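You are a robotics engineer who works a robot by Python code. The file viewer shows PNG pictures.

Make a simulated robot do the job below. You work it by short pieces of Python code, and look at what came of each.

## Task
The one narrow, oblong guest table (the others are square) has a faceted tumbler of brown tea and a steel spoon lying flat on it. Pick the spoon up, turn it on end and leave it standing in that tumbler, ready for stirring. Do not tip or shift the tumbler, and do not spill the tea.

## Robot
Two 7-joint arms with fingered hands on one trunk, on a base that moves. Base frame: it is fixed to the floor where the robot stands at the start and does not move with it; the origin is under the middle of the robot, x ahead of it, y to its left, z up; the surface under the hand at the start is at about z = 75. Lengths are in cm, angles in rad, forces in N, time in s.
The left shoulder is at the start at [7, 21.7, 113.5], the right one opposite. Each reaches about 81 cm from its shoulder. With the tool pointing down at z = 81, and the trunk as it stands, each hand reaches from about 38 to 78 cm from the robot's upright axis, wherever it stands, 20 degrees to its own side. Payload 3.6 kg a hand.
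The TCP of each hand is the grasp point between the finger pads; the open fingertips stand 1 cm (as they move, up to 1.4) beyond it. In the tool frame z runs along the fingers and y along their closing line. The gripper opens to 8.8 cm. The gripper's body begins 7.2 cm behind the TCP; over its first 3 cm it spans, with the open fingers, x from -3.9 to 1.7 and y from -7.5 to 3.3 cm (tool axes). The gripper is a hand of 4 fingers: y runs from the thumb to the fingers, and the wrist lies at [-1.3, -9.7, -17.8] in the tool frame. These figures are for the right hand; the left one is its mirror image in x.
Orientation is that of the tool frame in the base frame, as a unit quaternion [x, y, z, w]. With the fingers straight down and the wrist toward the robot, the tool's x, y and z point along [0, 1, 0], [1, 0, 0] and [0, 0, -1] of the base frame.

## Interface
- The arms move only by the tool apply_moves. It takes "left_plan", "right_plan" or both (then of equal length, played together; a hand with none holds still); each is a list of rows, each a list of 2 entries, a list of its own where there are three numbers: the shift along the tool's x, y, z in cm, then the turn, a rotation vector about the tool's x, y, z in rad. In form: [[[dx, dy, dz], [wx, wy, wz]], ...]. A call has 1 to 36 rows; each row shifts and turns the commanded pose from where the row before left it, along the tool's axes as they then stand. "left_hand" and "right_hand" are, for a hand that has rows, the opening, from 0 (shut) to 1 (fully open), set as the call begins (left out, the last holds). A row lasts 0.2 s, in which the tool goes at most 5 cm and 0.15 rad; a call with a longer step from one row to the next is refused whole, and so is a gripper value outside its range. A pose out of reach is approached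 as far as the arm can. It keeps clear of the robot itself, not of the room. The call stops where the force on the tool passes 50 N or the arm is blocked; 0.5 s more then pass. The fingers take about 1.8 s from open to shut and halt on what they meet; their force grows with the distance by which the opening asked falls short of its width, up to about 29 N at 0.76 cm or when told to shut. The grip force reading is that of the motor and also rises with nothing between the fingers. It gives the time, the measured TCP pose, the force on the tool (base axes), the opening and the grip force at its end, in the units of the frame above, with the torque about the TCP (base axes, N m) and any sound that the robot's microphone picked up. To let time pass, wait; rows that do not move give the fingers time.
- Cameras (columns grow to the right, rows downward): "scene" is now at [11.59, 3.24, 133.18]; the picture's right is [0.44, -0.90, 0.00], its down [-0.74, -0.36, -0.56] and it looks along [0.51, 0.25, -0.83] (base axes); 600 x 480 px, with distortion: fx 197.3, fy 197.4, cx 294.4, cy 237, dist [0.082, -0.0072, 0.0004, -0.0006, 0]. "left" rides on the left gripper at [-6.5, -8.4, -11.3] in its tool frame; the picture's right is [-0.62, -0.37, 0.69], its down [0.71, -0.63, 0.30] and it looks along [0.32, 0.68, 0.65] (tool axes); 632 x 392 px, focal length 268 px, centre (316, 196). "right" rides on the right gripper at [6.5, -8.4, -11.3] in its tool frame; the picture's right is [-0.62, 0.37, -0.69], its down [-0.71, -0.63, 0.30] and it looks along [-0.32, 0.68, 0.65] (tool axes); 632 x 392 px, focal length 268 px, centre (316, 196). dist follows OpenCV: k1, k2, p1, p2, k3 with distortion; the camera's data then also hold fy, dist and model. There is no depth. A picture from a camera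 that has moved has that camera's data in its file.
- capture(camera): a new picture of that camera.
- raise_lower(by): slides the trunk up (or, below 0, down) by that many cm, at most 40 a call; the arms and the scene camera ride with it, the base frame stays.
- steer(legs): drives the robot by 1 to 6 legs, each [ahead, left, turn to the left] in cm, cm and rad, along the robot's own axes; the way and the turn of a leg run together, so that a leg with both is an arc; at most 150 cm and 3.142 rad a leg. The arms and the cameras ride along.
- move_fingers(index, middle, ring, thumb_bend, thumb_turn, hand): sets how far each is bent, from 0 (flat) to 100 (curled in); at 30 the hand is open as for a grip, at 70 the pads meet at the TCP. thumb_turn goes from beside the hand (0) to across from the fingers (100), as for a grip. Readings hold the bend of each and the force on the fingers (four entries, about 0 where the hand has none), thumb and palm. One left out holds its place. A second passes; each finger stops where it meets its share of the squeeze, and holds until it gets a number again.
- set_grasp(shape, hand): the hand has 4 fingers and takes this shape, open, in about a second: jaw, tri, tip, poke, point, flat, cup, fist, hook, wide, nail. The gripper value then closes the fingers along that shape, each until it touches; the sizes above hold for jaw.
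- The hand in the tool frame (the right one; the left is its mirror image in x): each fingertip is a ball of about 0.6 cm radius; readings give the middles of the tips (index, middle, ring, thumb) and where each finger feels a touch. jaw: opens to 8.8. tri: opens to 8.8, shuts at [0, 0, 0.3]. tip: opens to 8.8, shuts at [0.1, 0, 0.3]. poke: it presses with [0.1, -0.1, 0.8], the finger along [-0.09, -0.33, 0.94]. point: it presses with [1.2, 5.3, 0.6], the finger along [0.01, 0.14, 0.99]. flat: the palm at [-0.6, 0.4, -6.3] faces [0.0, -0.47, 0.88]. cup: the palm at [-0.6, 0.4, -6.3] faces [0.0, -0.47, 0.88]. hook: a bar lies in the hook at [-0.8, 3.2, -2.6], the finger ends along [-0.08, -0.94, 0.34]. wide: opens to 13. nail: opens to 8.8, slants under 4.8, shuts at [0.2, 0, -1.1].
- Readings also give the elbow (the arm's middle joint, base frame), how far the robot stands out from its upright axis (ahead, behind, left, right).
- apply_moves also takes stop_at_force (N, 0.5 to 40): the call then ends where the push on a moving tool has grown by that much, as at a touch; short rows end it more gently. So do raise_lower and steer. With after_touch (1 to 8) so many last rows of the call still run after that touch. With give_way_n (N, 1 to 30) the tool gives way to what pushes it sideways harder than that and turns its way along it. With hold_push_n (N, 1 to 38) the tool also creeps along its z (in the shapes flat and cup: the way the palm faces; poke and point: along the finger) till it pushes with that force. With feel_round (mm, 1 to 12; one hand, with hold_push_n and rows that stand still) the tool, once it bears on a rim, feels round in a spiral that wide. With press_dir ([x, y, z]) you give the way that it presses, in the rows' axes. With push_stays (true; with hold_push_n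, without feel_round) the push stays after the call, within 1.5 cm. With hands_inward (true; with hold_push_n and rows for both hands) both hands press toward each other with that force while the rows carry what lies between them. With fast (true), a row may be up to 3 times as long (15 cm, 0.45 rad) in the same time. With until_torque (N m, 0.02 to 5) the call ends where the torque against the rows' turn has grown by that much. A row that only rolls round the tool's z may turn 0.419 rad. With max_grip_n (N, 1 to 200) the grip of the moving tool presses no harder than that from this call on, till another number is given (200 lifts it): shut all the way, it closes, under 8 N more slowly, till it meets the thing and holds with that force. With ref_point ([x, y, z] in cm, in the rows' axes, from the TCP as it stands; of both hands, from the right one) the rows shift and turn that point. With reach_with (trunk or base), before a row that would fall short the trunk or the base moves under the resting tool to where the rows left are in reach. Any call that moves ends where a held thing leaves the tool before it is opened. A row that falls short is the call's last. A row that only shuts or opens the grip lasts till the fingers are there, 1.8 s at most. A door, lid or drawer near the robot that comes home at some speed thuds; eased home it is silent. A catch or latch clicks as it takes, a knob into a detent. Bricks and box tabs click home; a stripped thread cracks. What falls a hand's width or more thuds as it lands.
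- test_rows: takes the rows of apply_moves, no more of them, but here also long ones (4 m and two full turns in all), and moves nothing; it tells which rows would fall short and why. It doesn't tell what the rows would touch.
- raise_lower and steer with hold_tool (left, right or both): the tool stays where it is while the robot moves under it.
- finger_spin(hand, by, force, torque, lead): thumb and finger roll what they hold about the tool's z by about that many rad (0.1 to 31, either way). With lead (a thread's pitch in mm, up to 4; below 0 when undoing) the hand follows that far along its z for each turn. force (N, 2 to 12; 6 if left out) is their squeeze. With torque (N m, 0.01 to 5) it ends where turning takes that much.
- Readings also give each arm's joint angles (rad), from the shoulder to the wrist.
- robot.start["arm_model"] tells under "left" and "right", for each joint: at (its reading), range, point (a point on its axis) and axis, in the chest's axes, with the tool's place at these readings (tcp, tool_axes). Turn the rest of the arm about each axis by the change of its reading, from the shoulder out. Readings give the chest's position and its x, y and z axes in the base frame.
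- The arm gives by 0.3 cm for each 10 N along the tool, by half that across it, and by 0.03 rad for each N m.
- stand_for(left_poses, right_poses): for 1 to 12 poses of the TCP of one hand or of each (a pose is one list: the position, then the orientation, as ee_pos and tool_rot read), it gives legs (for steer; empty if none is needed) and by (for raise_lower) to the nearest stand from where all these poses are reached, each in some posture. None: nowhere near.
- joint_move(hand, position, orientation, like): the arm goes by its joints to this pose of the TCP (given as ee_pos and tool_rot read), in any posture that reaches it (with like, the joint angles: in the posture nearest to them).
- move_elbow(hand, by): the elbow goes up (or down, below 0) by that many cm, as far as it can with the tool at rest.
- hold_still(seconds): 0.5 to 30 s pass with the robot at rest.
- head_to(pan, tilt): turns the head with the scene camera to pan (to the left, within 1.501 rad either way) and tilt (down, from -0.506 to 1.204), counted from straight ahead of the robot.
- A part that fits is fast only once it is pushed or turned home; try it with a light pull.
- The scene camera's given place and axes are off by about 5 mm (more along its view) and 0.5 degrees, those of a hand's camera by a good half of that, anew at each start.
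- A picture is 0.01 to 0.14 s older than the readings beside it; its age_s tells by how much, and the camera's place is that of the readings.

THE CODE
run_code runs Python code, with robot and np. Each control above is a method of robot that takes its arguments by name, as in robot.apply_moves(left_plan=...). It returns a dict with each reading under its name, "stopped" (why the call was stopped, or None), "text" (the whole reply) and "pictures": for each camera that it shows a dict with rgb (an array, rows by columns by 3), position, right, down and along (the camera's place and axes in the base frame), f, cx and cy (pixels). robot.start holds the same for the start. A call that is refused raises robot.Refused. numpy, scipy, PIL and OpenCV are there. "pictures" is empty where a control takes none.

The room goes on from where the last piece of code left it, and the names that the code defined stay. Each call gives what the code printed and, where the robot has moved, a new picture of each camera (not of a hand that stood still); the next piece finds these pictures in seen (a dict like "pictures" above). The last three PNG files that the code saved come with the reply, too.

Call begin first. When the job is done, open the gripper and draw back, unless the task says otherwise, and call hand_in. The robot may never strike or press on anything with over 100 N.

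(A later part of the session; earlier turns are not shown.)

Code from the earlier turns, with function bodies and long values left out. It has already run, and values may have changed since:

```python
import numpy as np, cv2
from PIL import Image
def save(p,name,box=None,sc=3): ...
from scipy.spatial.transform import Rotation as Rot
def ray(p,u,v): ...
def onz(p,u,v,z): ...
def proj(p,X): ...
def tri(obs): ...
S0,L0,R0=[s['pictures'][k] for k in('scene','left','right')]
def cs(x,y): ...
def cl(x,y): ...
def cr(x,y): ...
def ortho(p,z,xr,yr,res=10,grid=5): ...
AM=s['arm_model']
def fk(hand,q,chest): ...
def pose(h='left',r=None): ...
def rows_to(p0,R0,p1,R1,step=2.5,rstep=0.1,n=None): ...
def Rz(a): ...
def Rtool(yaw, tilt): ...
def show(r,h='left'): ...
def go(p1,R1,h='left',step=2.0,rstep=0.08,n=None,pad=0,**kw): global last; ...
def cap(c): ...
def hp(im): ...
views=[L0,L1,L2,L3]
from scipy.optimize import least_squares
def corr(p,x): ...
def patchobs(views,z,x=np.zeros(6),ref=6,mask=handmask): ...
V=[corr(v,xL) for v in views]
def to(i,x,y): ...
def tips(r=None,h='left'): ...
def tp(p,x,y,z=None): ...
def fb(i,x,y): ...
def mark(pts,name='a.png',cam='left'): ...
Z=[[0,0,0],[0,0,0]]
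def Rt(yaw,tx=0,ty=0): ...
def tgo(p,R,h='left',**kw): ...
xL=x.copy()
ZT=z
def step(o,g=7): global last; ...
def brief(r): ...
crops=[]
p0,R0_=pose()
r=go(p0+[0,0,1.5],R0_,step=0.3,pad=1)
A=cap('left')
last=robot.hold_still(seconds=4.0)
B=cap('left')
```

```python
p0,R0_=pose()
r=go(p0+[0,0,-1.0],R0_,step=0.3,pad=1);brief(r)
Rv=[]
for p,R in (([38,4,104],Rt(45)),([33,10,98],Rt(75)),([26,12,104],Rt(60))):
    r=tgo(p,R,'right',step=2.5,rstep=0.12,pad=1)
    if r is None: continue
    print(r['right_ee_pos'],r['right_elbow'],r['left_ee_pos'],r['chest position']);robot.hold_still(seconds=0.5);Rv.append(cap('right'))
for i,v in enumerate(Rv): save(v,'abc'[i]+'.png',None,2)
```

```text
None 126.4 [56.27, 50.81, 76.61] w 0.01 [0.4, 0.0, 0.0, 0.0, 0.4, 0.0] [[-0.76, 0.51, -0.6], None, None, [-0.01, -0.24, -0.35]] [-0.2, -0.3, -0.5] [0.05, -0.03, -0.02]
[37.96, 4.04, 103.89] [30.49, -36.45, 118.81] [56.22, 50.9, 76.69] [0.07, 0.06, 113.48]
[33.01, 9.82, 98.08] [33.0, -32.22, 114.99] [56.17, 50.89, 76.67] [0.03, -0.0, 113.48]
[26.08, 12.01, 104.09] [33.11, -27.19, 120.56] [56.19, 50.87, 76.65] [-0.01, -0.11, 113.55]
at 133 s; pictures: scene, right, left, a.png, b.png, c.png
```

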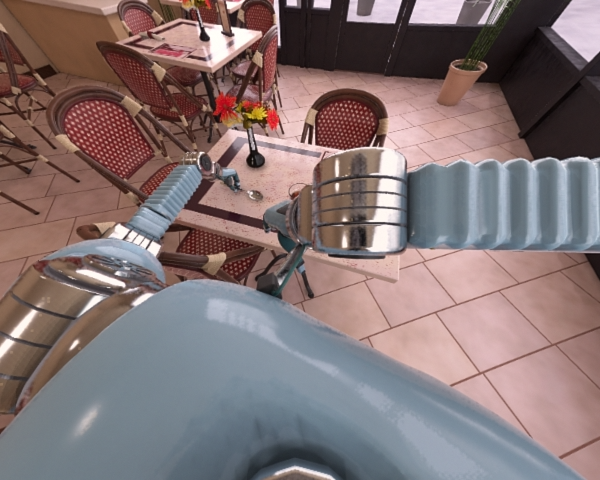

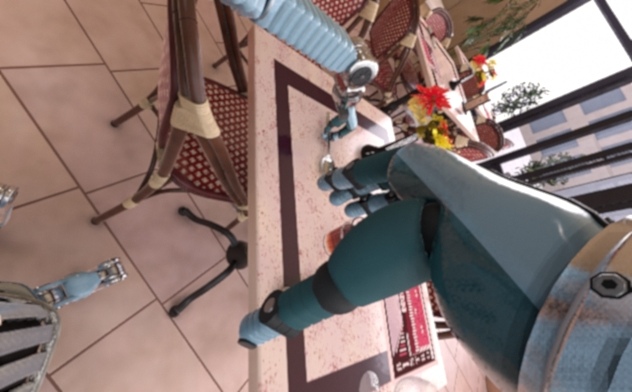

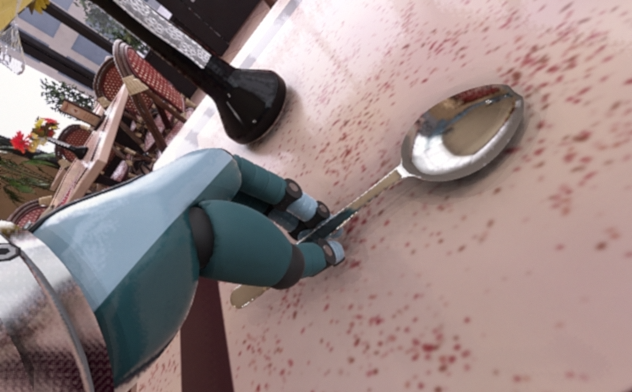

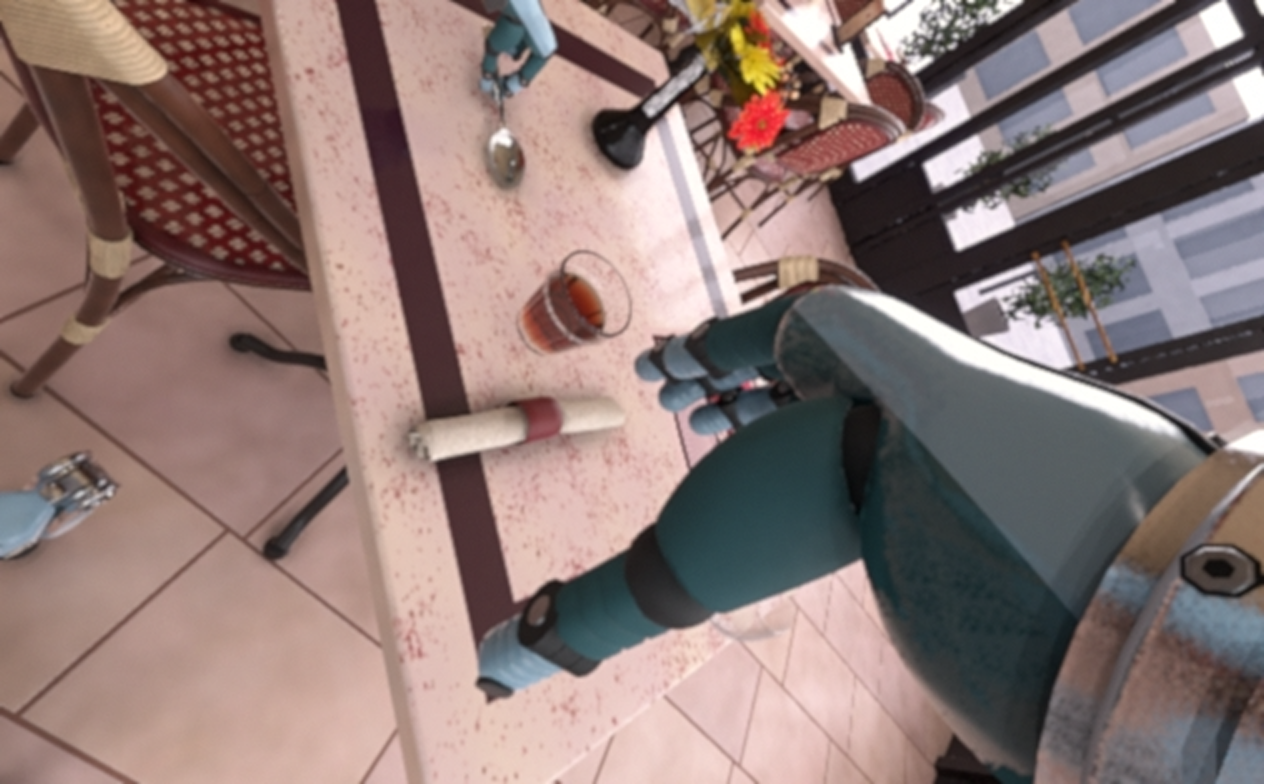

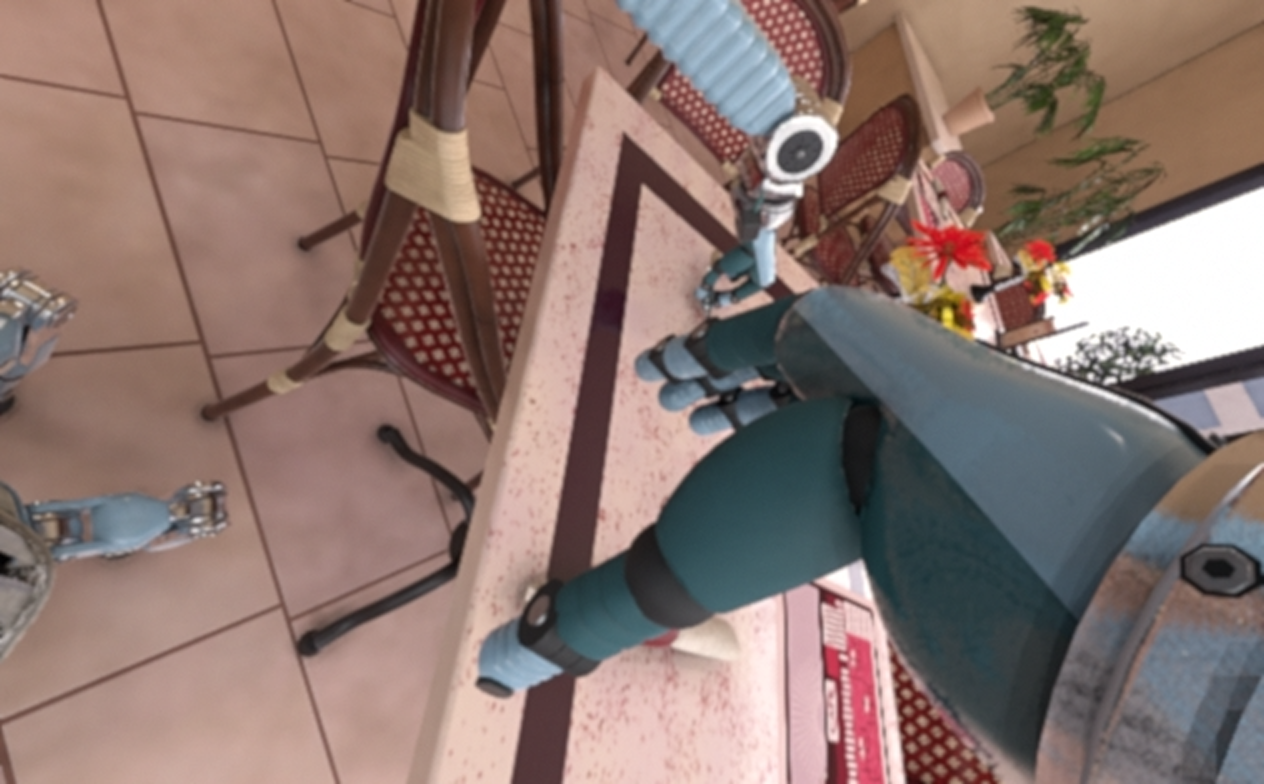

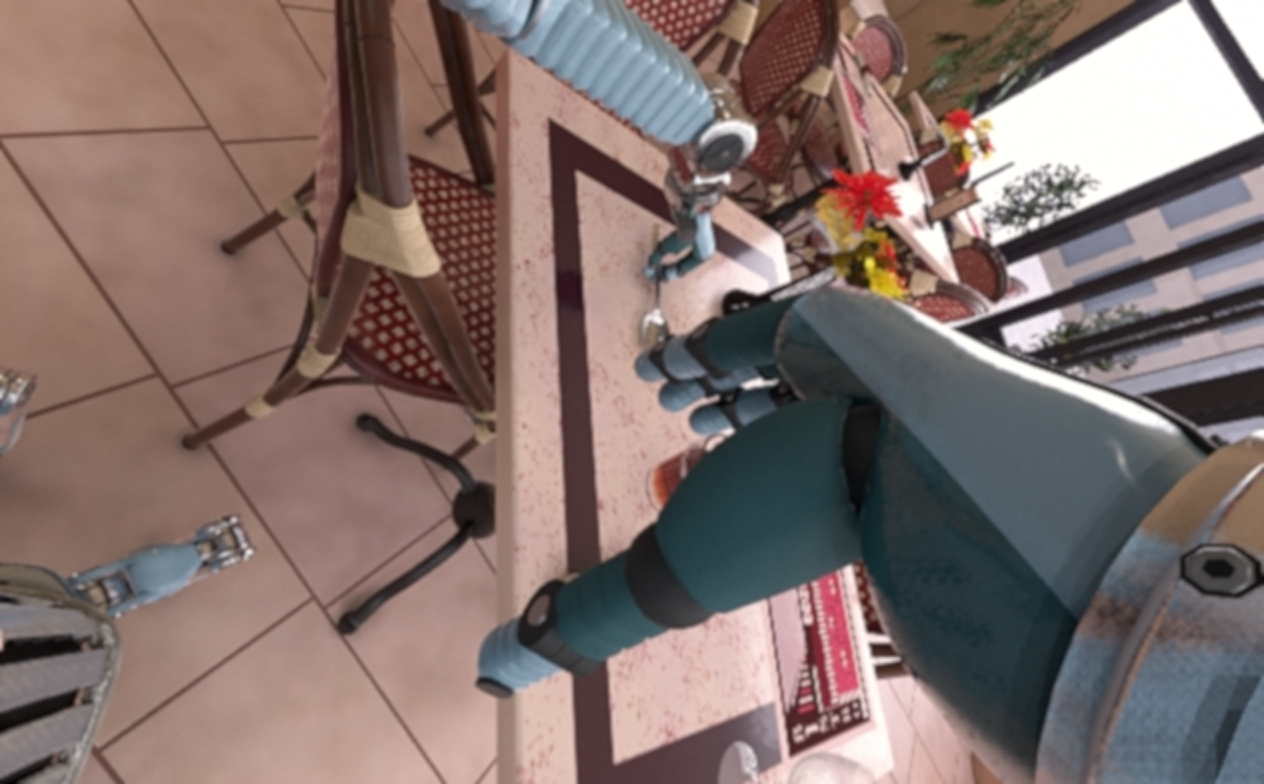

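```python
def rv(i,x,y): return (Rv[i],x/2,y/2)
print('wrap front corner',tri([rv(0,167,72),rv(1,480,215),rv(2,441,268)]))
print('wrap back corner',tri([rv(0,18,55),rv(1,387,182),rv(2,343,247)]))
print('wrap top',tri([rv(1,466,130),rv(2,414,200)]))
print('table corner',tri([rv(1,600,68),rv(2,510,52)]))
print('stripe corner',tri([rv(1,626,133),rv(2,549,119),(V[7],274,344)]))
def linetri(a,b):
    # two views of one line -> point, direction
    N=[];d=[]
    for (p,u1,v1),(_,u2,v2) in (a,b):
        o,d1=ray(p,u1,v1);_,d2=ray(p,u2,v2);n=np.cross(d1,d2);n/=np.linalg.norm(n);N.append(n);d.append(n@o)
    return np.array(N),np.array(d)
N,d=linetri((rv(0,135,90),rv(0,300,245)),(rv(2,420,280),rv(2,488,400)))
for X in (30,33,36,39,42): print('side rail',X,np.linalg.solve(N[:,1:],d-N[:,0]*X))
N,d=linetri((rv(2,385,195),rv(2,372,10)),((S0,200,262),(S0,160,257)))
for Y in (42,46,50,54): print('top rail',Y,np.linalg.solve(N[:,[0,2]],d-N[:,1]*Y))
Image.fromarray(ortho(corr(views[8],xL),ZT,(28,60),(15,65),20,2)).save('a.png')
r=tgo([40,-10,102],Rt(45),'right',step=2.5,rstep=0.12)
for b in (50,60,70,75,80,85,90):
    t=robot.move_fingers(index=b,middle=b,ring=b,thumb_bend=20,hand='right');print(b,t['right_fingertips'][:3])
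t=robot.move_fingers(index=30,middle=30,ring=30,hand='right')
for b in (50,60,70,75,80,85,90,100):
    t=robot.move_fingers(thumb_bend=b,hand='right');print(b,t['right_fingertips'][3])
last=robot.set_grasp(shape='tri',hand='right');brief(last)
```

```text
wrap front corner (array([29.83, 37.88, 76.54]), array([0.14, 0.13, 0.01]))
wrap back corner (array([23.02, 39.2 , 71.58]), array([0.04, 0.04, 0.01]))
wrap top (array([25.21, 39.31, 81.08]), array([0.03, 0.03]))
table corner (array([33.12, 72.22, 75.87]), array([0.12, 0.12]))
stripe corner (array([39.66, 66.54, 75.29]), array([0.35, 0.25, 0.55]))
side rail 30 [34.07 76.39]
side rail 33 [33.98 73.28]
side rail 36 [33.88 70.18]
side rail 39 [33.79 67.08]
side rail 42 [33.7  63.98]
top rail 42 [  2.  127.1]
top rail 46 [  7.62 111.86]
top rail 50 [13.23 96.63]
top rail 54 [18.85 81.39]
50 [[0.47, 2.84, 0.29], [-0.92, 2.76, 0.31], [-2.25, 2.74, 0.01]]
60 [[0.57, 1.59, 0.35], [-0.94, 1.74, 0.31], [-2.25, 1.69, 0.04]]
70 [[0.44, 0.59, 0.38], [-0.89, 0.59, 0.25], [-2.27, 0.56, -0.07]]
75 [[0.47, -0.14, -0.17], [-0.76, -0.19, -0.41], [-2.06, -0.24, -0.69]]
80 [[0.38, -0.99, -1.26], [-0.79, -0.86, -1.32], [-2.1, -0.89, -1.67]]
85 [[0.43, -1.29, -2.09], [-0.72, -1.1, -2.33], [-1.96, -1.28, -2.73]]
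90 [[0.42, -1.33, -3.21], [-0.87, -1.18, -3.17], [-2.0, -1.41, -3.73]]
50 [0.37, -2.9, 0.19]
60 [0.51, -1.81, 0.34]
70 [0.44, -0.82, 0.28]
75 [0.53, 0.06, 0.02]
80 [0.78, 0.8, -0.42]
85 [0.78, 1.48, -0.92]
90 [0.79, 1.95, -1.23]
100 [0.78, 2.6, -1.84]
None 152.6 [56.15, 50.9, 76.66] w 0.01 [0.4, 0.0, 0.1, 0.1, 0.4, 0.1] [[-0.81, 0.51, -0.7], None, None, [-0.07, -0.29, -0.58]] [-1.3, 1.2, 0.2] [0.01, 0.03, 0.0]
at 153 s; pictures: scene, right, a.png
```

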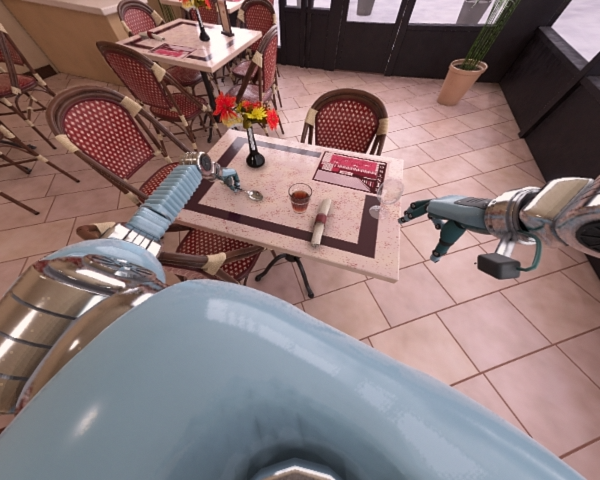

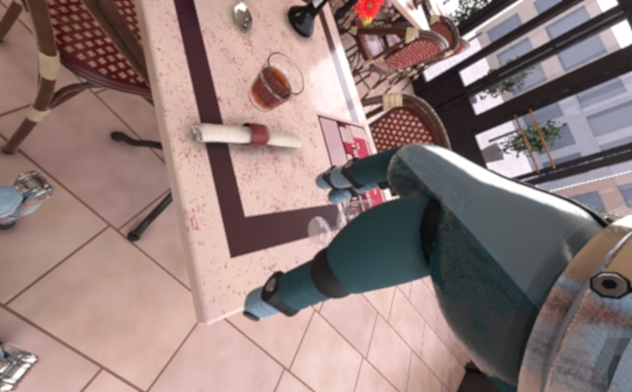

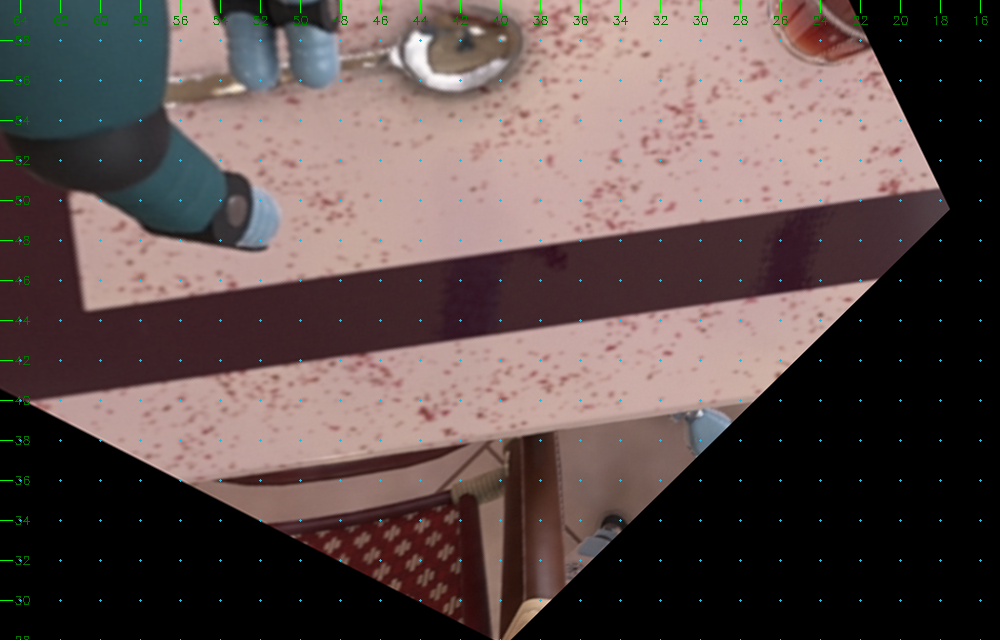

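```python
def path_rows(poses,h='left'):
    p,R=pose(h);rows=[]
    for p1,R1 in poses:
        rows+=rows_to(p,R,np.array(p1,float),R1,n=1);p,R=np.array(p1,float),R1
    return rows
def yaw_of(b,p): return np.degrees(np.arctan2(-(p[0]-b[0]),p[1]-b[1]))
def drag(b,target,zz=76.6,ds=0.5):
    global last
    p0,_=pose();p=p0[:2].copy();L=np.linalg.norm(p-b);n=int(np.ceil(np.linalg.norm(target-p)/ds));poses=[]
    for i in range(1,n+1):
        for k in range(10):
            q=p0[:2]+(target-p0[:2])*(i-1+(k+1)/10)/n
            b=q+(b-q)/np.linalg.norm(b-q)*L
        poses.append(([q[0],q[1],zz],Rt(yaw_of(b,q),0,0)))
    rows=path_rows(poses)
    t=robot.test_rows(left_plan=rows)['text'].split('\n')[0]
    if 'every row' not in t: print(t);return None
    last=robot.apply_moves(left_plan=rows+[Z],stop_at_force=6);brief(last);print('bowl',b,'yaw',yaw_of(b,q),last['left_elbow'],last['left_joint angles'])
    return b
p0,_=pose()
r=go([p0[0],p0[1],76.6],Rt(7.2),rstep=0.03,pad=1);brief(r)
b=drag(np.array([57.3,42.2]),np.array([51.0,52.0]))
Lg=corr(cap('left'),xL)
Image.fromarray(ortho(Lg,ZT+1.3,(36,64),(34,64),30,2)).save('a.png')
```

```text
None 153.9 [56.29, 50.9, 76.7] w 0.01 [0.4, 0.0, 0.1, 0.0, 0.4, 0.0] [[-0.68, 0.57, -0.67], None, None, [-0.07, -0.15, -0.52]] [-0.3, -0.9, 0.7] [0.01, 0.0, 0.0]
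None 156.6 [51.09, 52.01, 76.67] w 0.14 [0.1, 0.1, 0.0, 0.0, 0.1, 0.0] None [0.8, -0.2, -0.9] [-0.02, 0.02, 0.02]
bowl [56.11 44.88] yaw 35.66440853872648 [10.42, 43.29, 95.75] [0.026, 0.867, 0.04, 1.51, 0.494, -1.047, 0.651]
at 157 s; pictures: scene, left, a.png
```

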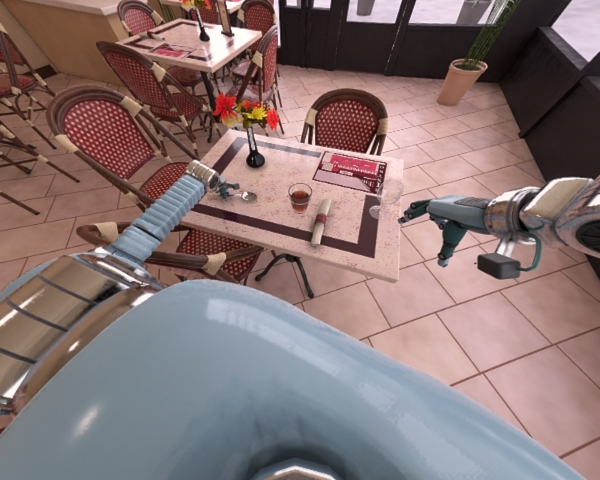

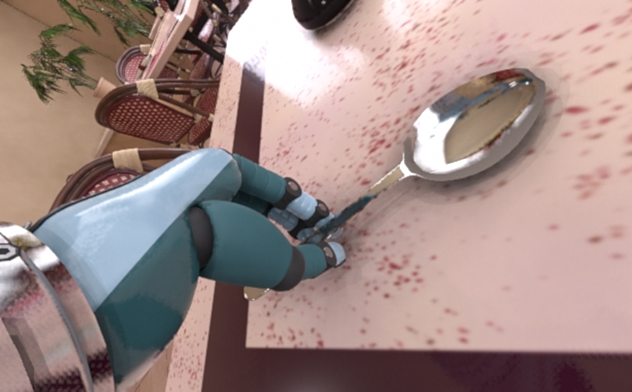

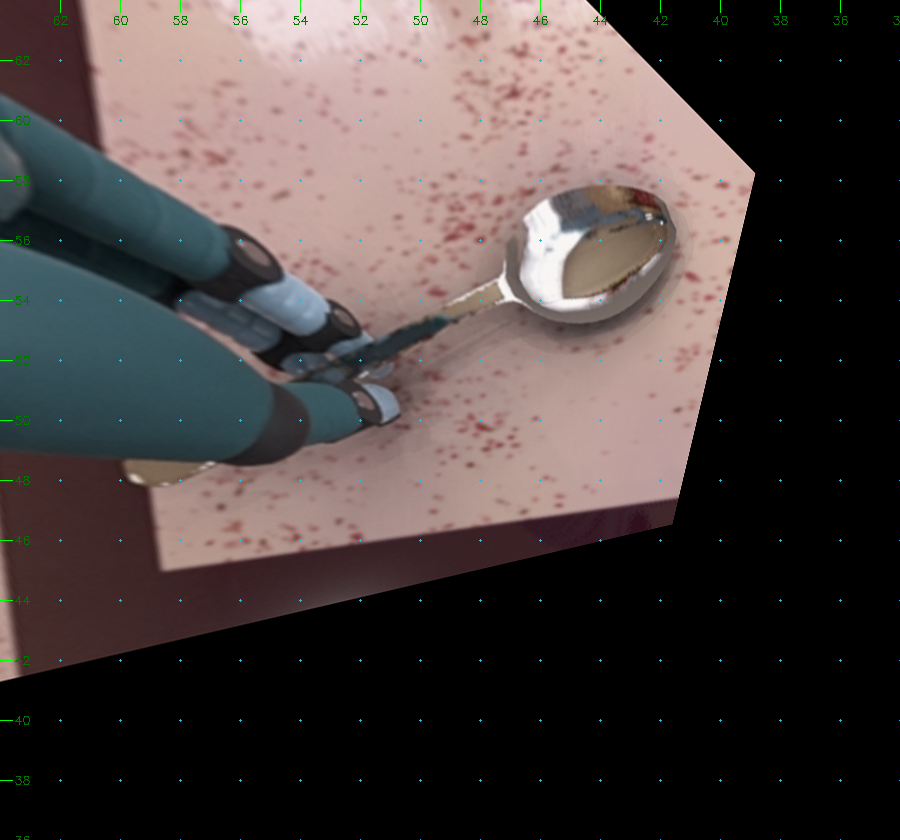

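```python
last=robot.raise_lower(by=5,hold_tool='left');brief(last);print(last['left_elbow'],last['chest position'])
b=drag(np.array([55.5,44.2]),np.array([44.5,52.5]))
Lg=corr(cap('left'),xL)
Image.fromarray(ortho(Lg,ZT+1.3,(32,60),(34,64),30,2)).save('a.png')
```

```text
None 158.0 [51.04, 52.13, 76.48] w 0.14 [0.2, 0.1, 0.0, 0.0, 0.1, 0.0] None [0.7, -0.6, 0.8] [-0.01, -0.02, -0.04]
[10.74, 41.68, 99.39] [-0.09, -0.04, 118.26]
None 161.2 [44.35, 52.58, 76.59] w 0.15 [0.2, 0.0, 0.0, 0.0, 0.1, 0.1] None [-0.1, 0.7, -0.2] [0.0, 0.0, -0.03]
bowl [52.12 47.53] yaw 56.87444147409466 [5.86, 40.94, 97.74] [-0.185, 0.745, 0.148, 1.627, 0.206, -1.161, 1.054]
at 161 s; pictures: scene, right, left, a.png
```

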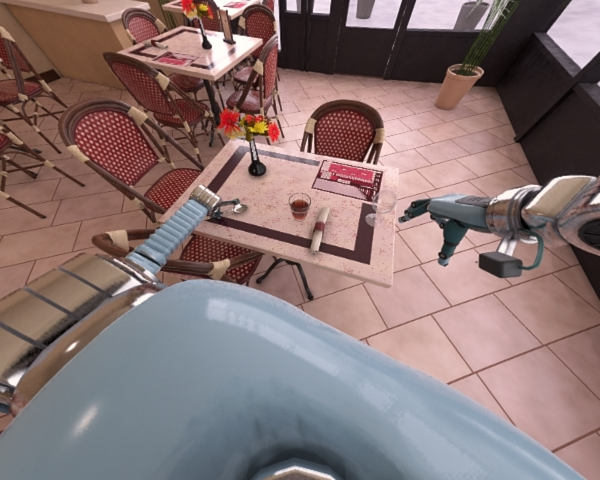

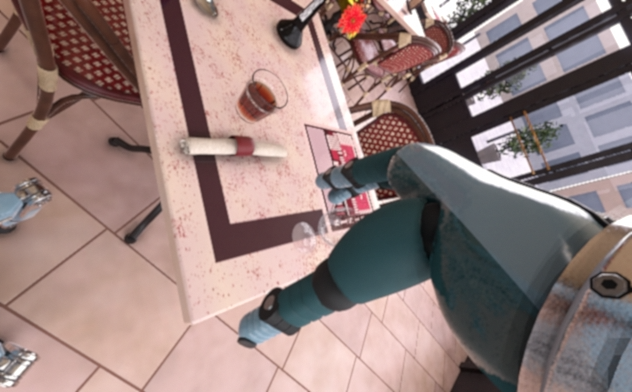

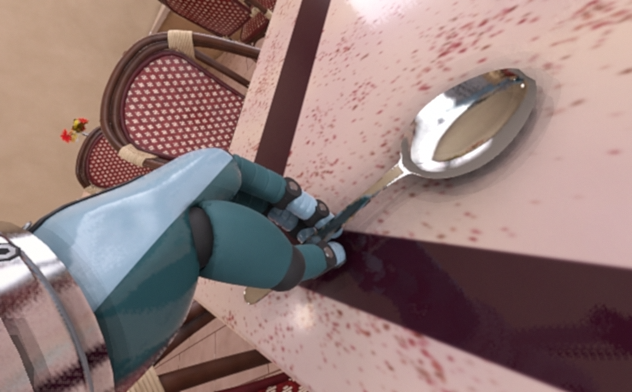

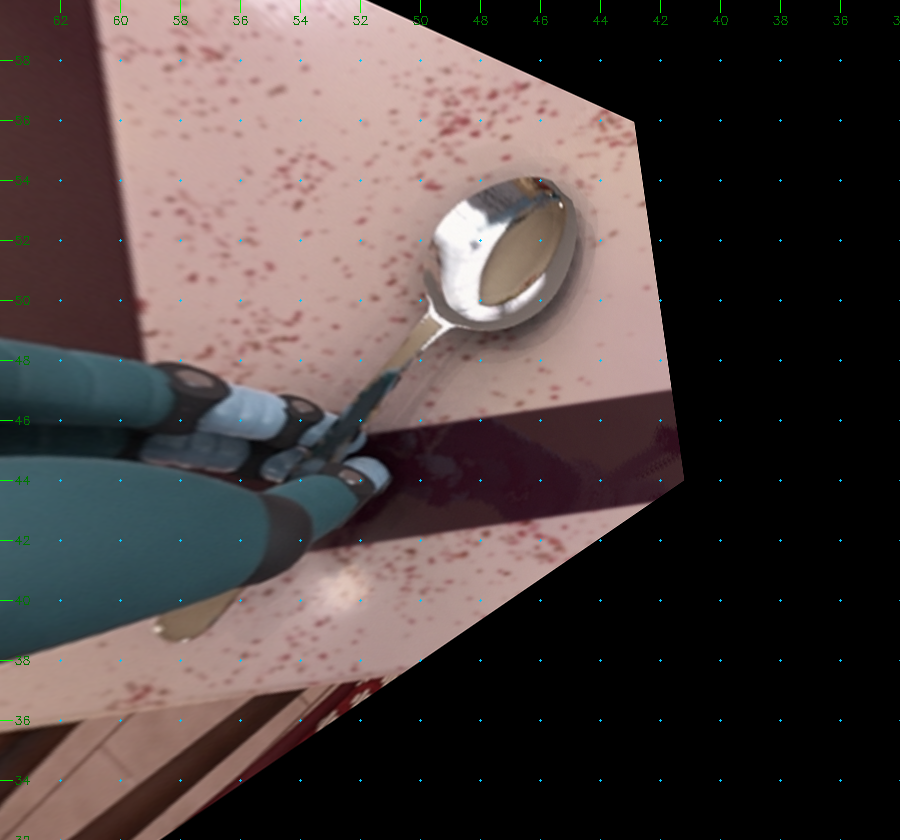

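```python
b=drag(np.array([51.5,47.25]),np.array([38.2,52.3]))
p0,R0_=pose()
L=np.linalg.norm(p0[:2]-b);y0=yaw_of(b,p0)
poses=[([b[0]-L*np.sin(np.radians(a)),b[1]+L*np.cos(np.radians(a)),76.6],Rt(a)) for a in np.linspace(y0,103,11)[1:]]
rows=path_rows(poses)
t=robot.test_rows(left_plan=rows)['text'].split('\n')[0];print(t)
if 'every row' in t:
    last=robot.apply_moves(left_plan=rows+[Z],stop_at_force=6);brief(last);print(last['left_elbow'],last['left_joint angles'])
Lg=corr(cap('left'),xL)
Image.fromarray(np.hstack([ortho(Lg,z_,(28,54),(38,60),36,2) for z_ in (ZT,ZT+1.3)])).save('a.png')
```

```text
None 164.2 [38.39, 52.33, 76.66] w 0.15 [0.3, 0.1, 0.1, 0.0, 0.0, 0.1] None [0.0, -0.8, -0.7] [-0.01, 0.0, 0.0]
bowl [46.69 49.58] yaw 72.26868502184419 [2.17, 39.16, 97.34] [-0.356, 0.654, 0.271, 1.789, 0.089, -1.326, 1.267]
every row is in reach
None 166.6 [38.09, 47.35, 76.45] w 0.15 [0.0, 0.1, 0.1, 0.0, 0.0, 0.0] None [0.6, -0.2, -0.8] [-0.03, -0.01, 0.01]
[6.55, 34.65, 93.75] [-0.129, 0.475, 0.143, 1.745, -0.161, -1.752, 1.662]
at 167 s; pictures: scene, left, a.png
```

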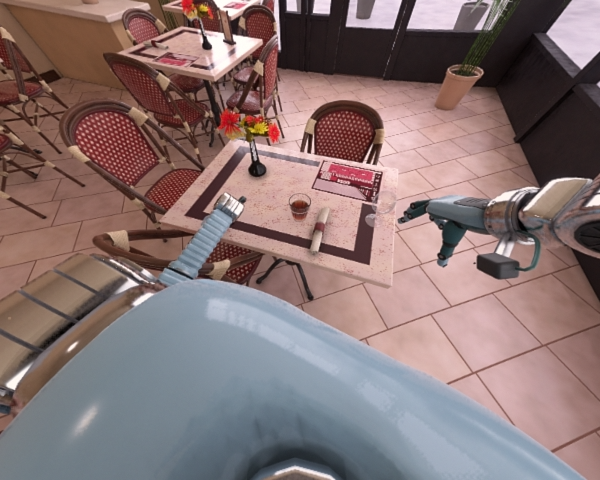

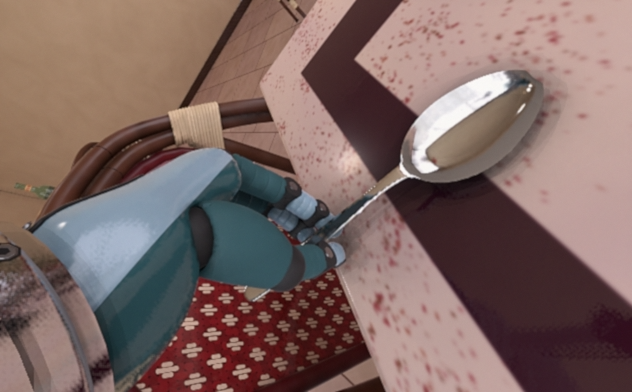

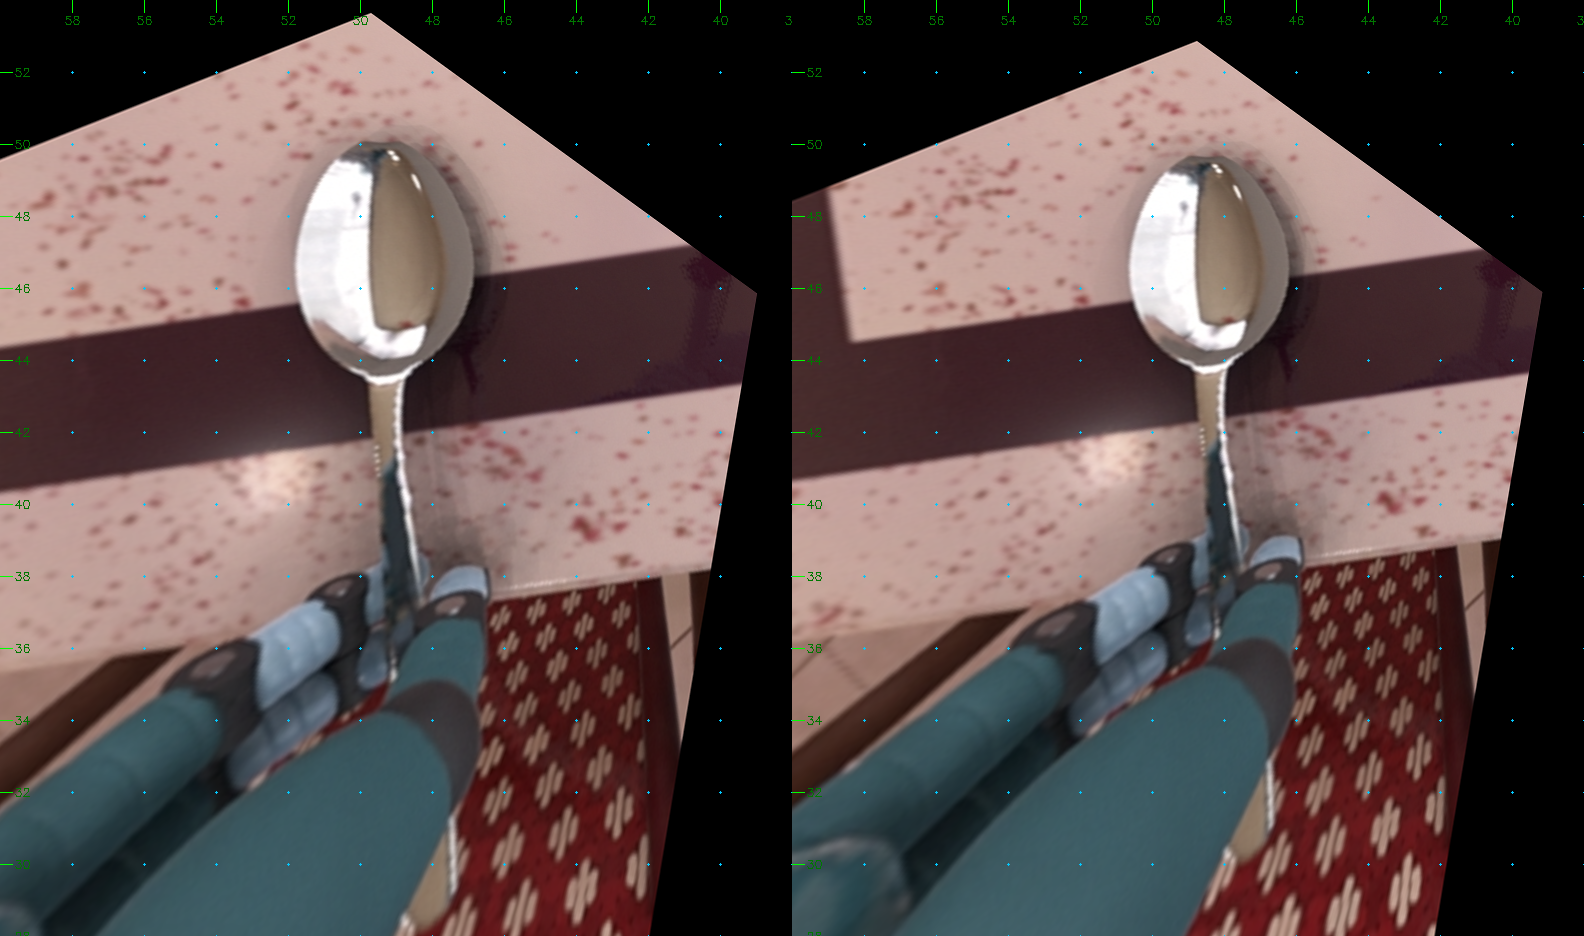

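```python
p0,R0_=pose()
r=go(p0+[-0.8,-0.6,0],Rt(105),step=0.25,pad=1,stop_at_force=5);brief(r)
p0,R0_=pose()
r=go([p0[0],p0[1],76.15],R0_,step=0.1,pad=1,stop_at_force=2);brief(r)
for o in (0.05,0.09,0.13,0.18,0.3):
    last=robot.apply_moves(left_plan=[Z]*3,left_hand=o);brief(last)
Lg=corr(cap('left'),xL)
Image.fromarray(np.hstack([ortho(Lg,z_,(28,54),(38,60),36,2) for z_ in (ZT,ZT+1.3)])).save('a.png')
```

```text
None 167.8 [37.21, 46.77, 76.63] w 0.15 [0.1, 0.1, 0.1, 0.0, 0.1, 0.0] None [0.4, -0.6, -0.4] [-0.01, -0.01, 0.0]
None 169.3 [37.34, 46.8, 76.04] w 0.15 [0.0, 0.2, 0.1, 0.1, 0.0, 0.0] None [0.0, -0.3, -0.9] [0.04, -0.03, 0.03]
None 170.0 [37.33, 46.81, 76.02] w 0.42 [0.0, 0.1, 0.0, 0.1, 0.0, 0.1] None [-0.2, -0.2, 0.0] [0.01, 0.01, -0.03]
None 170.8 [37.33, 46.81, 76.03] w 0.79 [0.0, 0.1, 0.1, 0.0, 0.0, 0.0] None [-0.1, 0.2, -0.1] [0.0, -0.01, 0.02]
None 171.6 [37.34, 46.81, 76.03] w 1.11 [0.0, 0.0, 0.0, 0.0, 0.0, 0.0] None [-0.4, -0.5, 0.2] [-0.01, -0.01, 0.0]
None 172.6 [37.33, 46.81, 76.03] w 1.46 [0.1, 0.0, 0.0, 0.1, 0.0, 0.0] None [-0.8, -0.5, 1.0] [0.03, 0.01, -0.02]
None 173.8 [37.33, 46.81, 76.03] w 2.48 [0.0, 0.0, 0.0, 0.0, 0.0, 0.0] None [0.5, 0.1, 0.6] [-0.02, -0.01, 0.01]
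at 174 s; pictures: scene, left, a.png
```

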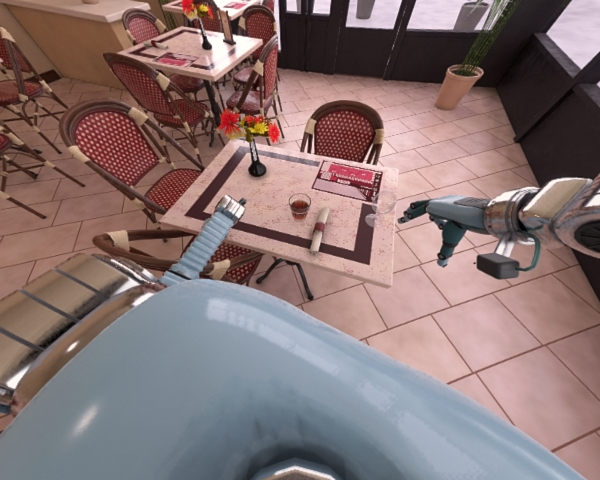

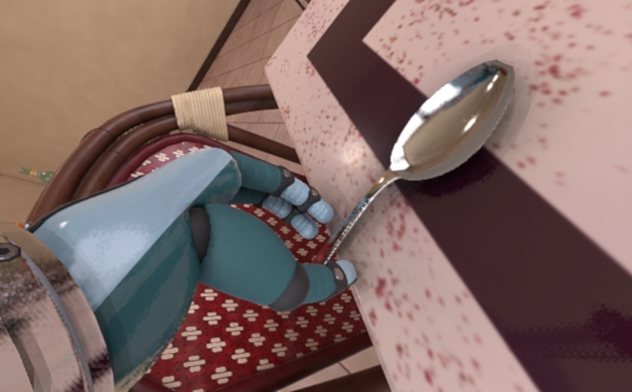

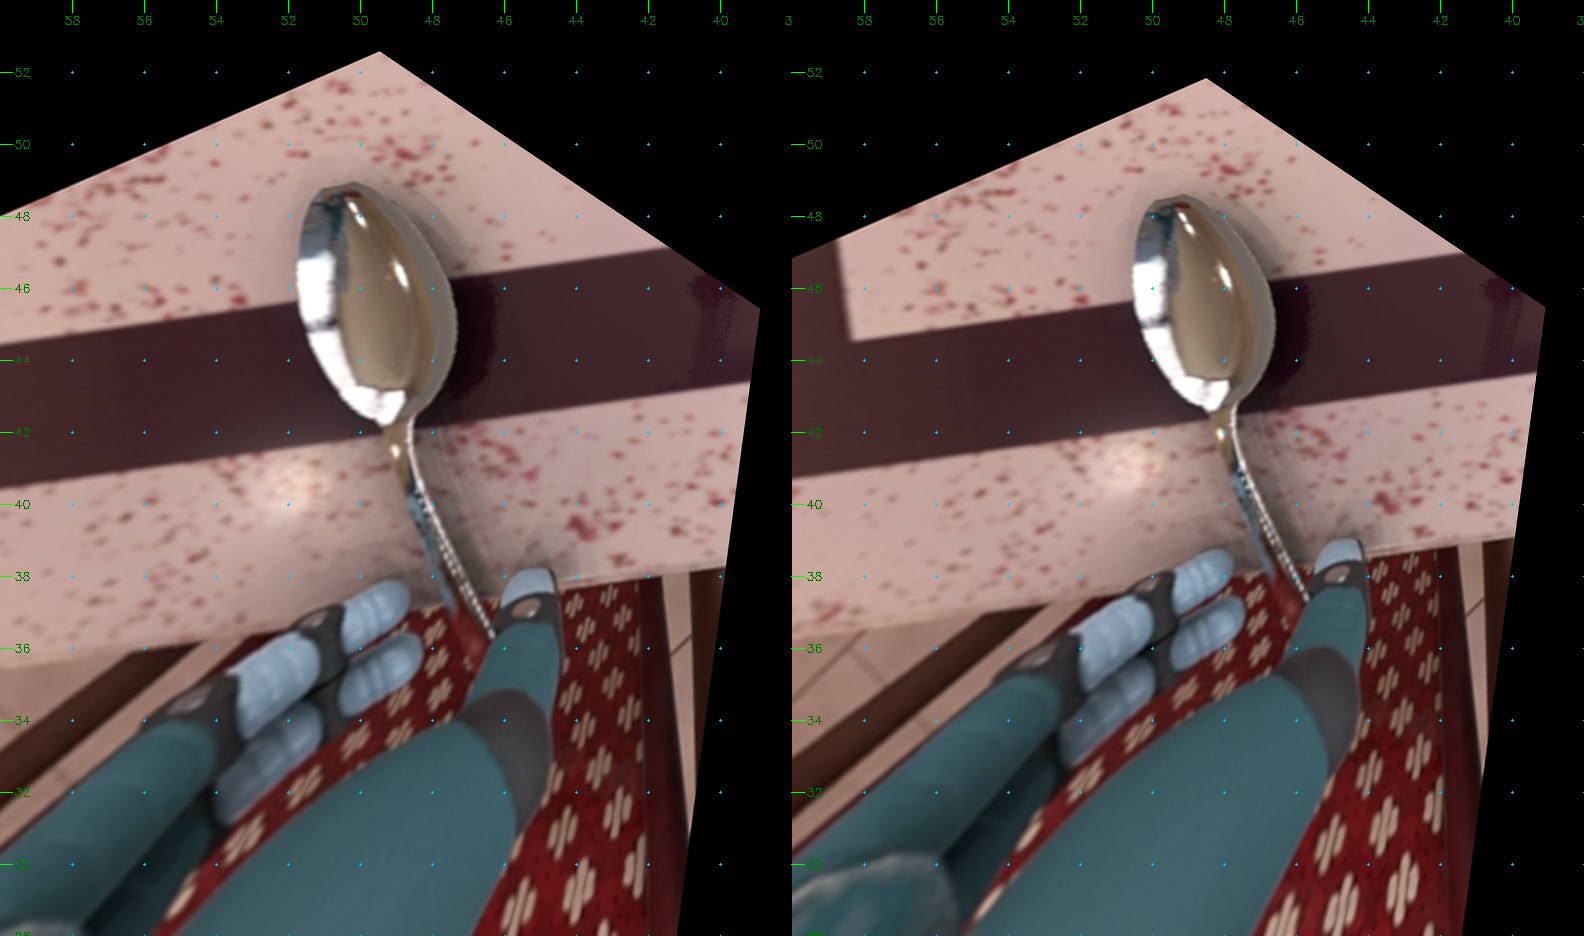

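```python
last=robot.apply_moves(left_plan=[Z]*3,left_hand=0.42)
robot.hold_still(seconds=1.5)
La=corr(cap('left'),xL)
p0,R0_=pose()
r=go([p0[0],p0[1],82],R0_,step=0.8,pad=1);brief(r)
r=tgo([37,50,86],Rt(100),step=1.5,pad=2);robot.hold_still(seconds=0.5);Lb=corr(cap('left'),xL)
r=tgo([36,54,86],Rt(100,0,30),step=1.5,pad=2);robot.hold_still(seconds=0.5);Lc=corr(cap('left'),xL);print(last['left_elbow'],last['left_joint angles'])
print([p['position'] for p in (La,Lb,Lc)])
Image.fromarray(np.hstack([ortho(p,ZT,(27,51),(41,54),44,1) for p in (La,Lb,Lc)])).save('a.png')
```

```text
None 178.5 [37.25, 46.76, 82.1] w 3.53 [0.1, 0.1, 0.1, 0.0, 0.0, 0.0] None [0.5, 0.4, -0.3] [0.0, 0.02, -0.01]
[8.47, 38.03, 95.97] [-0.03, 0.559, 0.654, 1.689, 0.379, -1.929, 1.185]
[array([45.76, 40.61, 87.11]), array([45.02, 43.4 , 97.17]), array([42.83, 53.32, 99.84])]
at 183 s; pictures: scene, left, a.png
```

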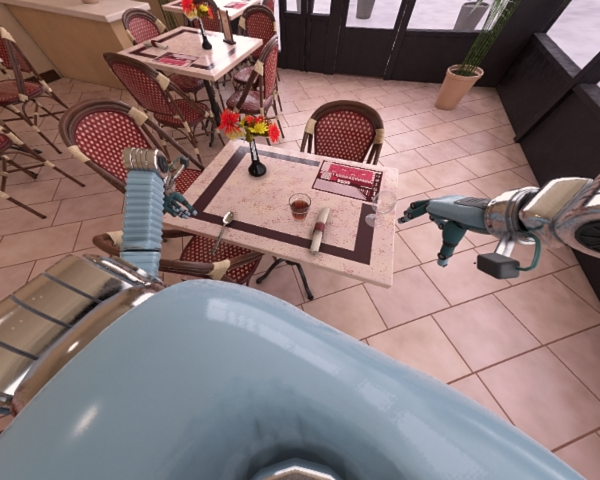

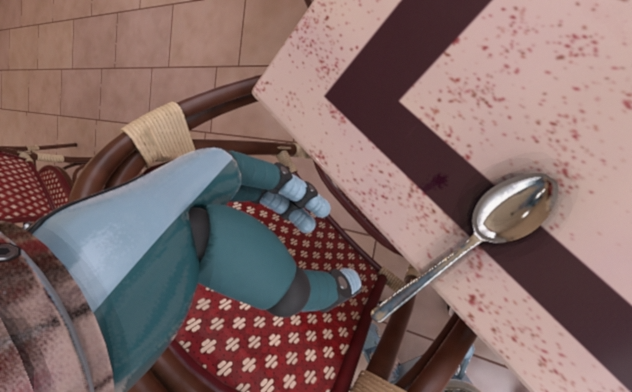

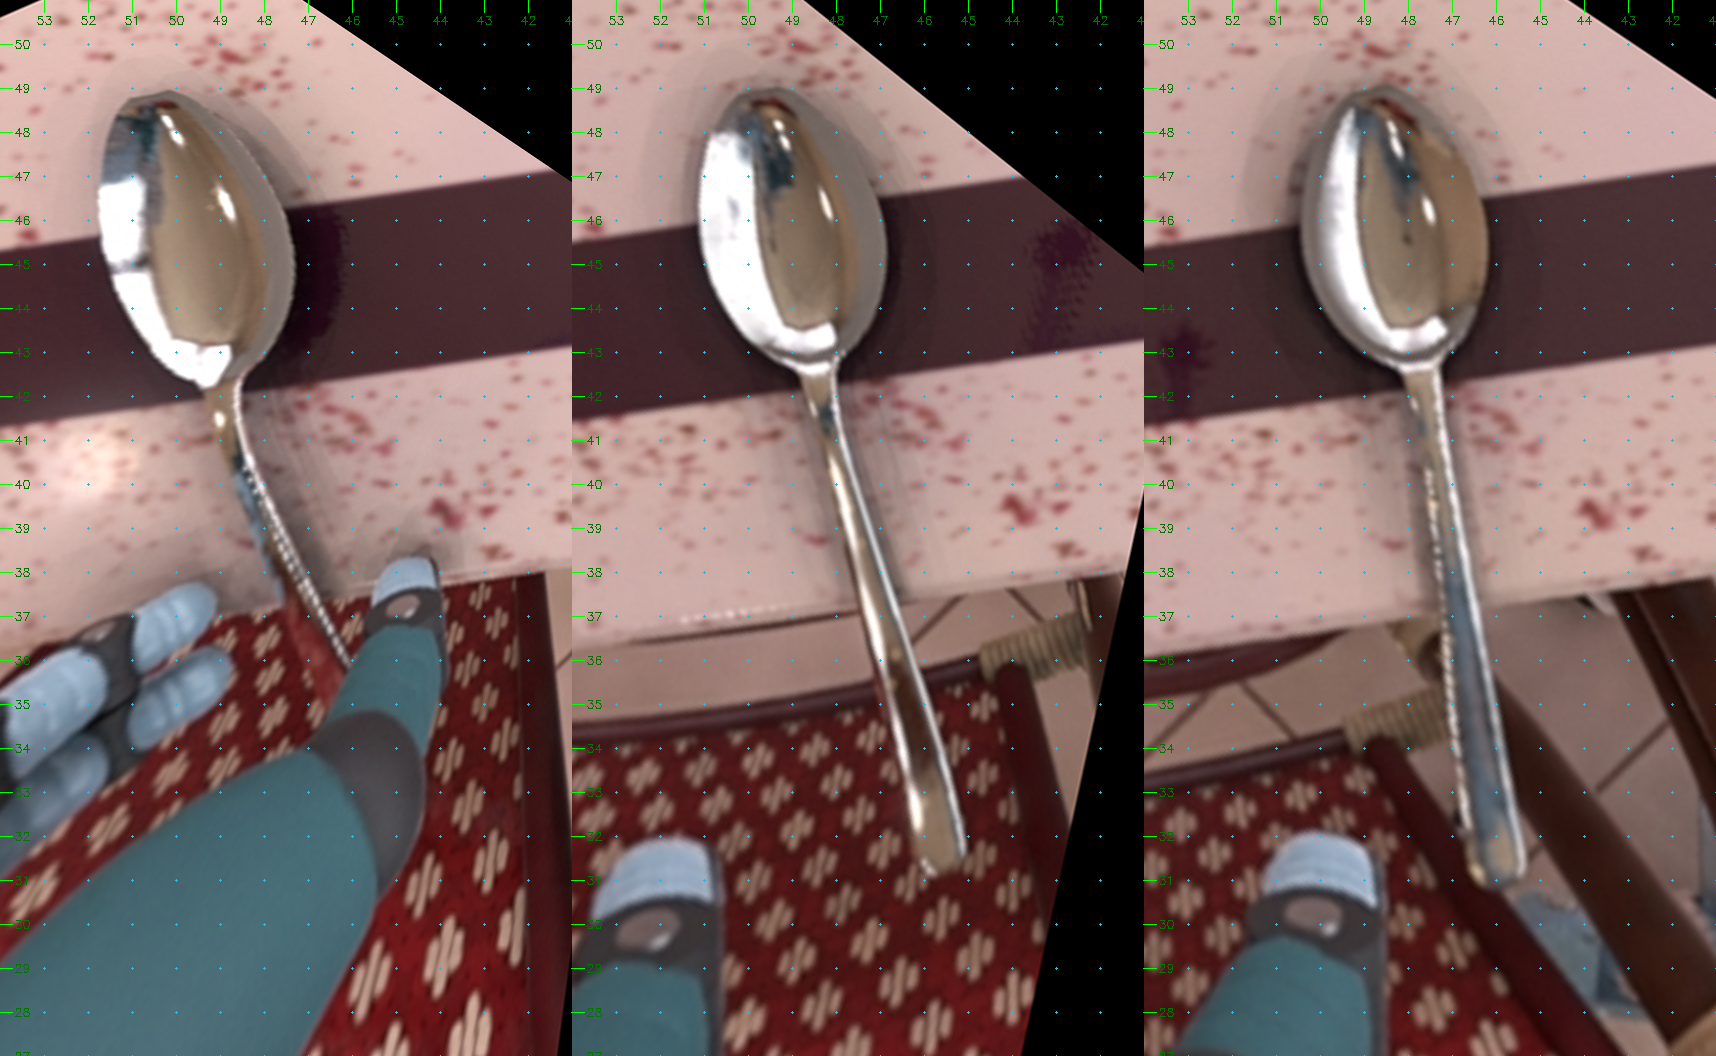

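```python
TIP,e=tri([tp(La,48.88,50.6),tp(Lb,49.0,49.7),tp(Lc,49.02,48.85)]);print('tip',TIP,e)
END,e=tri([tp(Lb,31.15,45.55),tp(Lc,30.95,45.95)]);print('end',END,e)
NECK,e=tri([tp(La,42.2,49.0),tp(Lb,42.6,48.45),tp(Lc,42.6,47.7)]);print('neck',NECK,e)
N,d=linetri((tp(Lb,36,46.65),tp(Lb,32,45.63)),(tp(Lc,36,46.67),tp(Lc,32,46.12)))
for X in (37,35,34,33,31): print('handle',X,np.linalg.solve(N[:,1:],d-N[:,0]*X))
N,d=linetri((tp(La,38,47.4),tp(La,36,46.6)),(tp(Lc,38,46.95),tp(Lc,36,46.67)))
for X in (38,37,36,35): print('handle2',X,np.linalg.solve(N[:,1:],d-N[:,0]*X))
print(np.degrees(np.arctan2(-(END-TIP)[0],(END-TIP)[1])),np.linalg.norm(END-TIP))
def ik(hand,p,R,q0,chest,w=0.02):
    rng=np.array(AM[hand]['range'])
    def f(q):
        t,Rm,_=fk(hand,q,chest);return np.r_[(t-p),30*(Rot.from_matrix(Rm)*R.inv()).as_rotvec(),w*(q-q0)]
    so=least_squares(f,np.clip(q0,rng[:,0]+1e-3,rng[:,1]-1e-3),bounds=(rng[:,0],rng[:,1]))
    return so.x,np.linalg.norm(so.fun[:6]),fk(hand,so.x,chest)[2]
p0,R0_=pose()
for yaw,al in ((100,65),(100,75),(110,75),(120,80)):
    Rp=Rt(yaw,0,al);P=np.array([33.8,46.2,74.5])
    rr=rows_to(p0,R0_,P+[-1,7,3],Rp,3,0.14)+rows_to(P+[-1,7,3],Rp,P,Rp,3,0.14)
    print(yaw,al,robot.test_rows(left_plan=rr)['text'].split('\n')[0])
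    for dz in (0,8):
        q,e,pts=ik('left',P,Rp,np.array(last['left_joint angles']),np.array(last['chest position'])+[0,0,dz]);print('  ',dz,q,round(e,2),pts[3],pts[5])
```

```text
tip [48.57 49.18 76.9 ] [0.13 0.12 0.02]
end [30.46 45.65 74.12] [0.02 0.02]
neck [42.66 48.06 76.58] [0.06 0.12 0.06]
handle 37 [46.86 75.37]
handle 35 [46.47 74.88]
handle 34 [46.27 74.64]
handle 33 [46.08 74.4 ]
handle 31 [45.69 73.91]
handle2 38 [47.05 75.6 ]
handle2 37 [46.85 75.35]
handle2 36 [46.66 75.11]
handle2 35 [46.46 74.86]
101.05179334270149 18.65411758356398
100 65 every row is in reach
   0 [ 0.    0.37  0.79  1.31  0.65 -1.87  0.98] 0.0 [ 9.15 33.54 93.36] [30.47 57.82 90.79]
   8 [ 0.08  0.4   0.74  0.96  0.61 -1.63  0.84] 0.0 [ 11.24  34.25 101.97] [30.47 57.82 90.79]
100 75 every row is in reach
   0 [ 0.08  0.41  0.84  1.11  0.71 -1.92  0.9 ] 0.0 [11.03 34.8  94.23] [30.01 60.43 88.46]
   8 [ 0.23  0.5   0.78  0.62  0.64 -1.65  0.7 ] 0.0 [ 14.4   36.85 104.3 ] [30.01 60.43 88.46]
110 75 every row is in reach
   0 [ 0.04  0.33  0.92  1.22  0.72 -1.89  1.03] 0.0 [ 9.73 32.92 93.13] [27.6  59.56 88.46]
   8 [ 0.13  0.41  0.87  0.81  0.69 -1.64  0.85] 0.0 [ 11.99  34.81 102.41] [27.6  59.56 88.46]
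120 80 every row is in reach
   0 [ 0.03  0.26  1.03  1.25  0.77 -1.87  1.12] 0.0 [ 9.32 31.29 92.43] [24.79 59.28 87.13]
   8 [ 0.1   0.36  0.98  0.83  0.75 -1.63  0.92] 0.0 [ 11.13  33.76 101.71] [24.79 59.28 87.13]
at 183 s; pictures: scene
```

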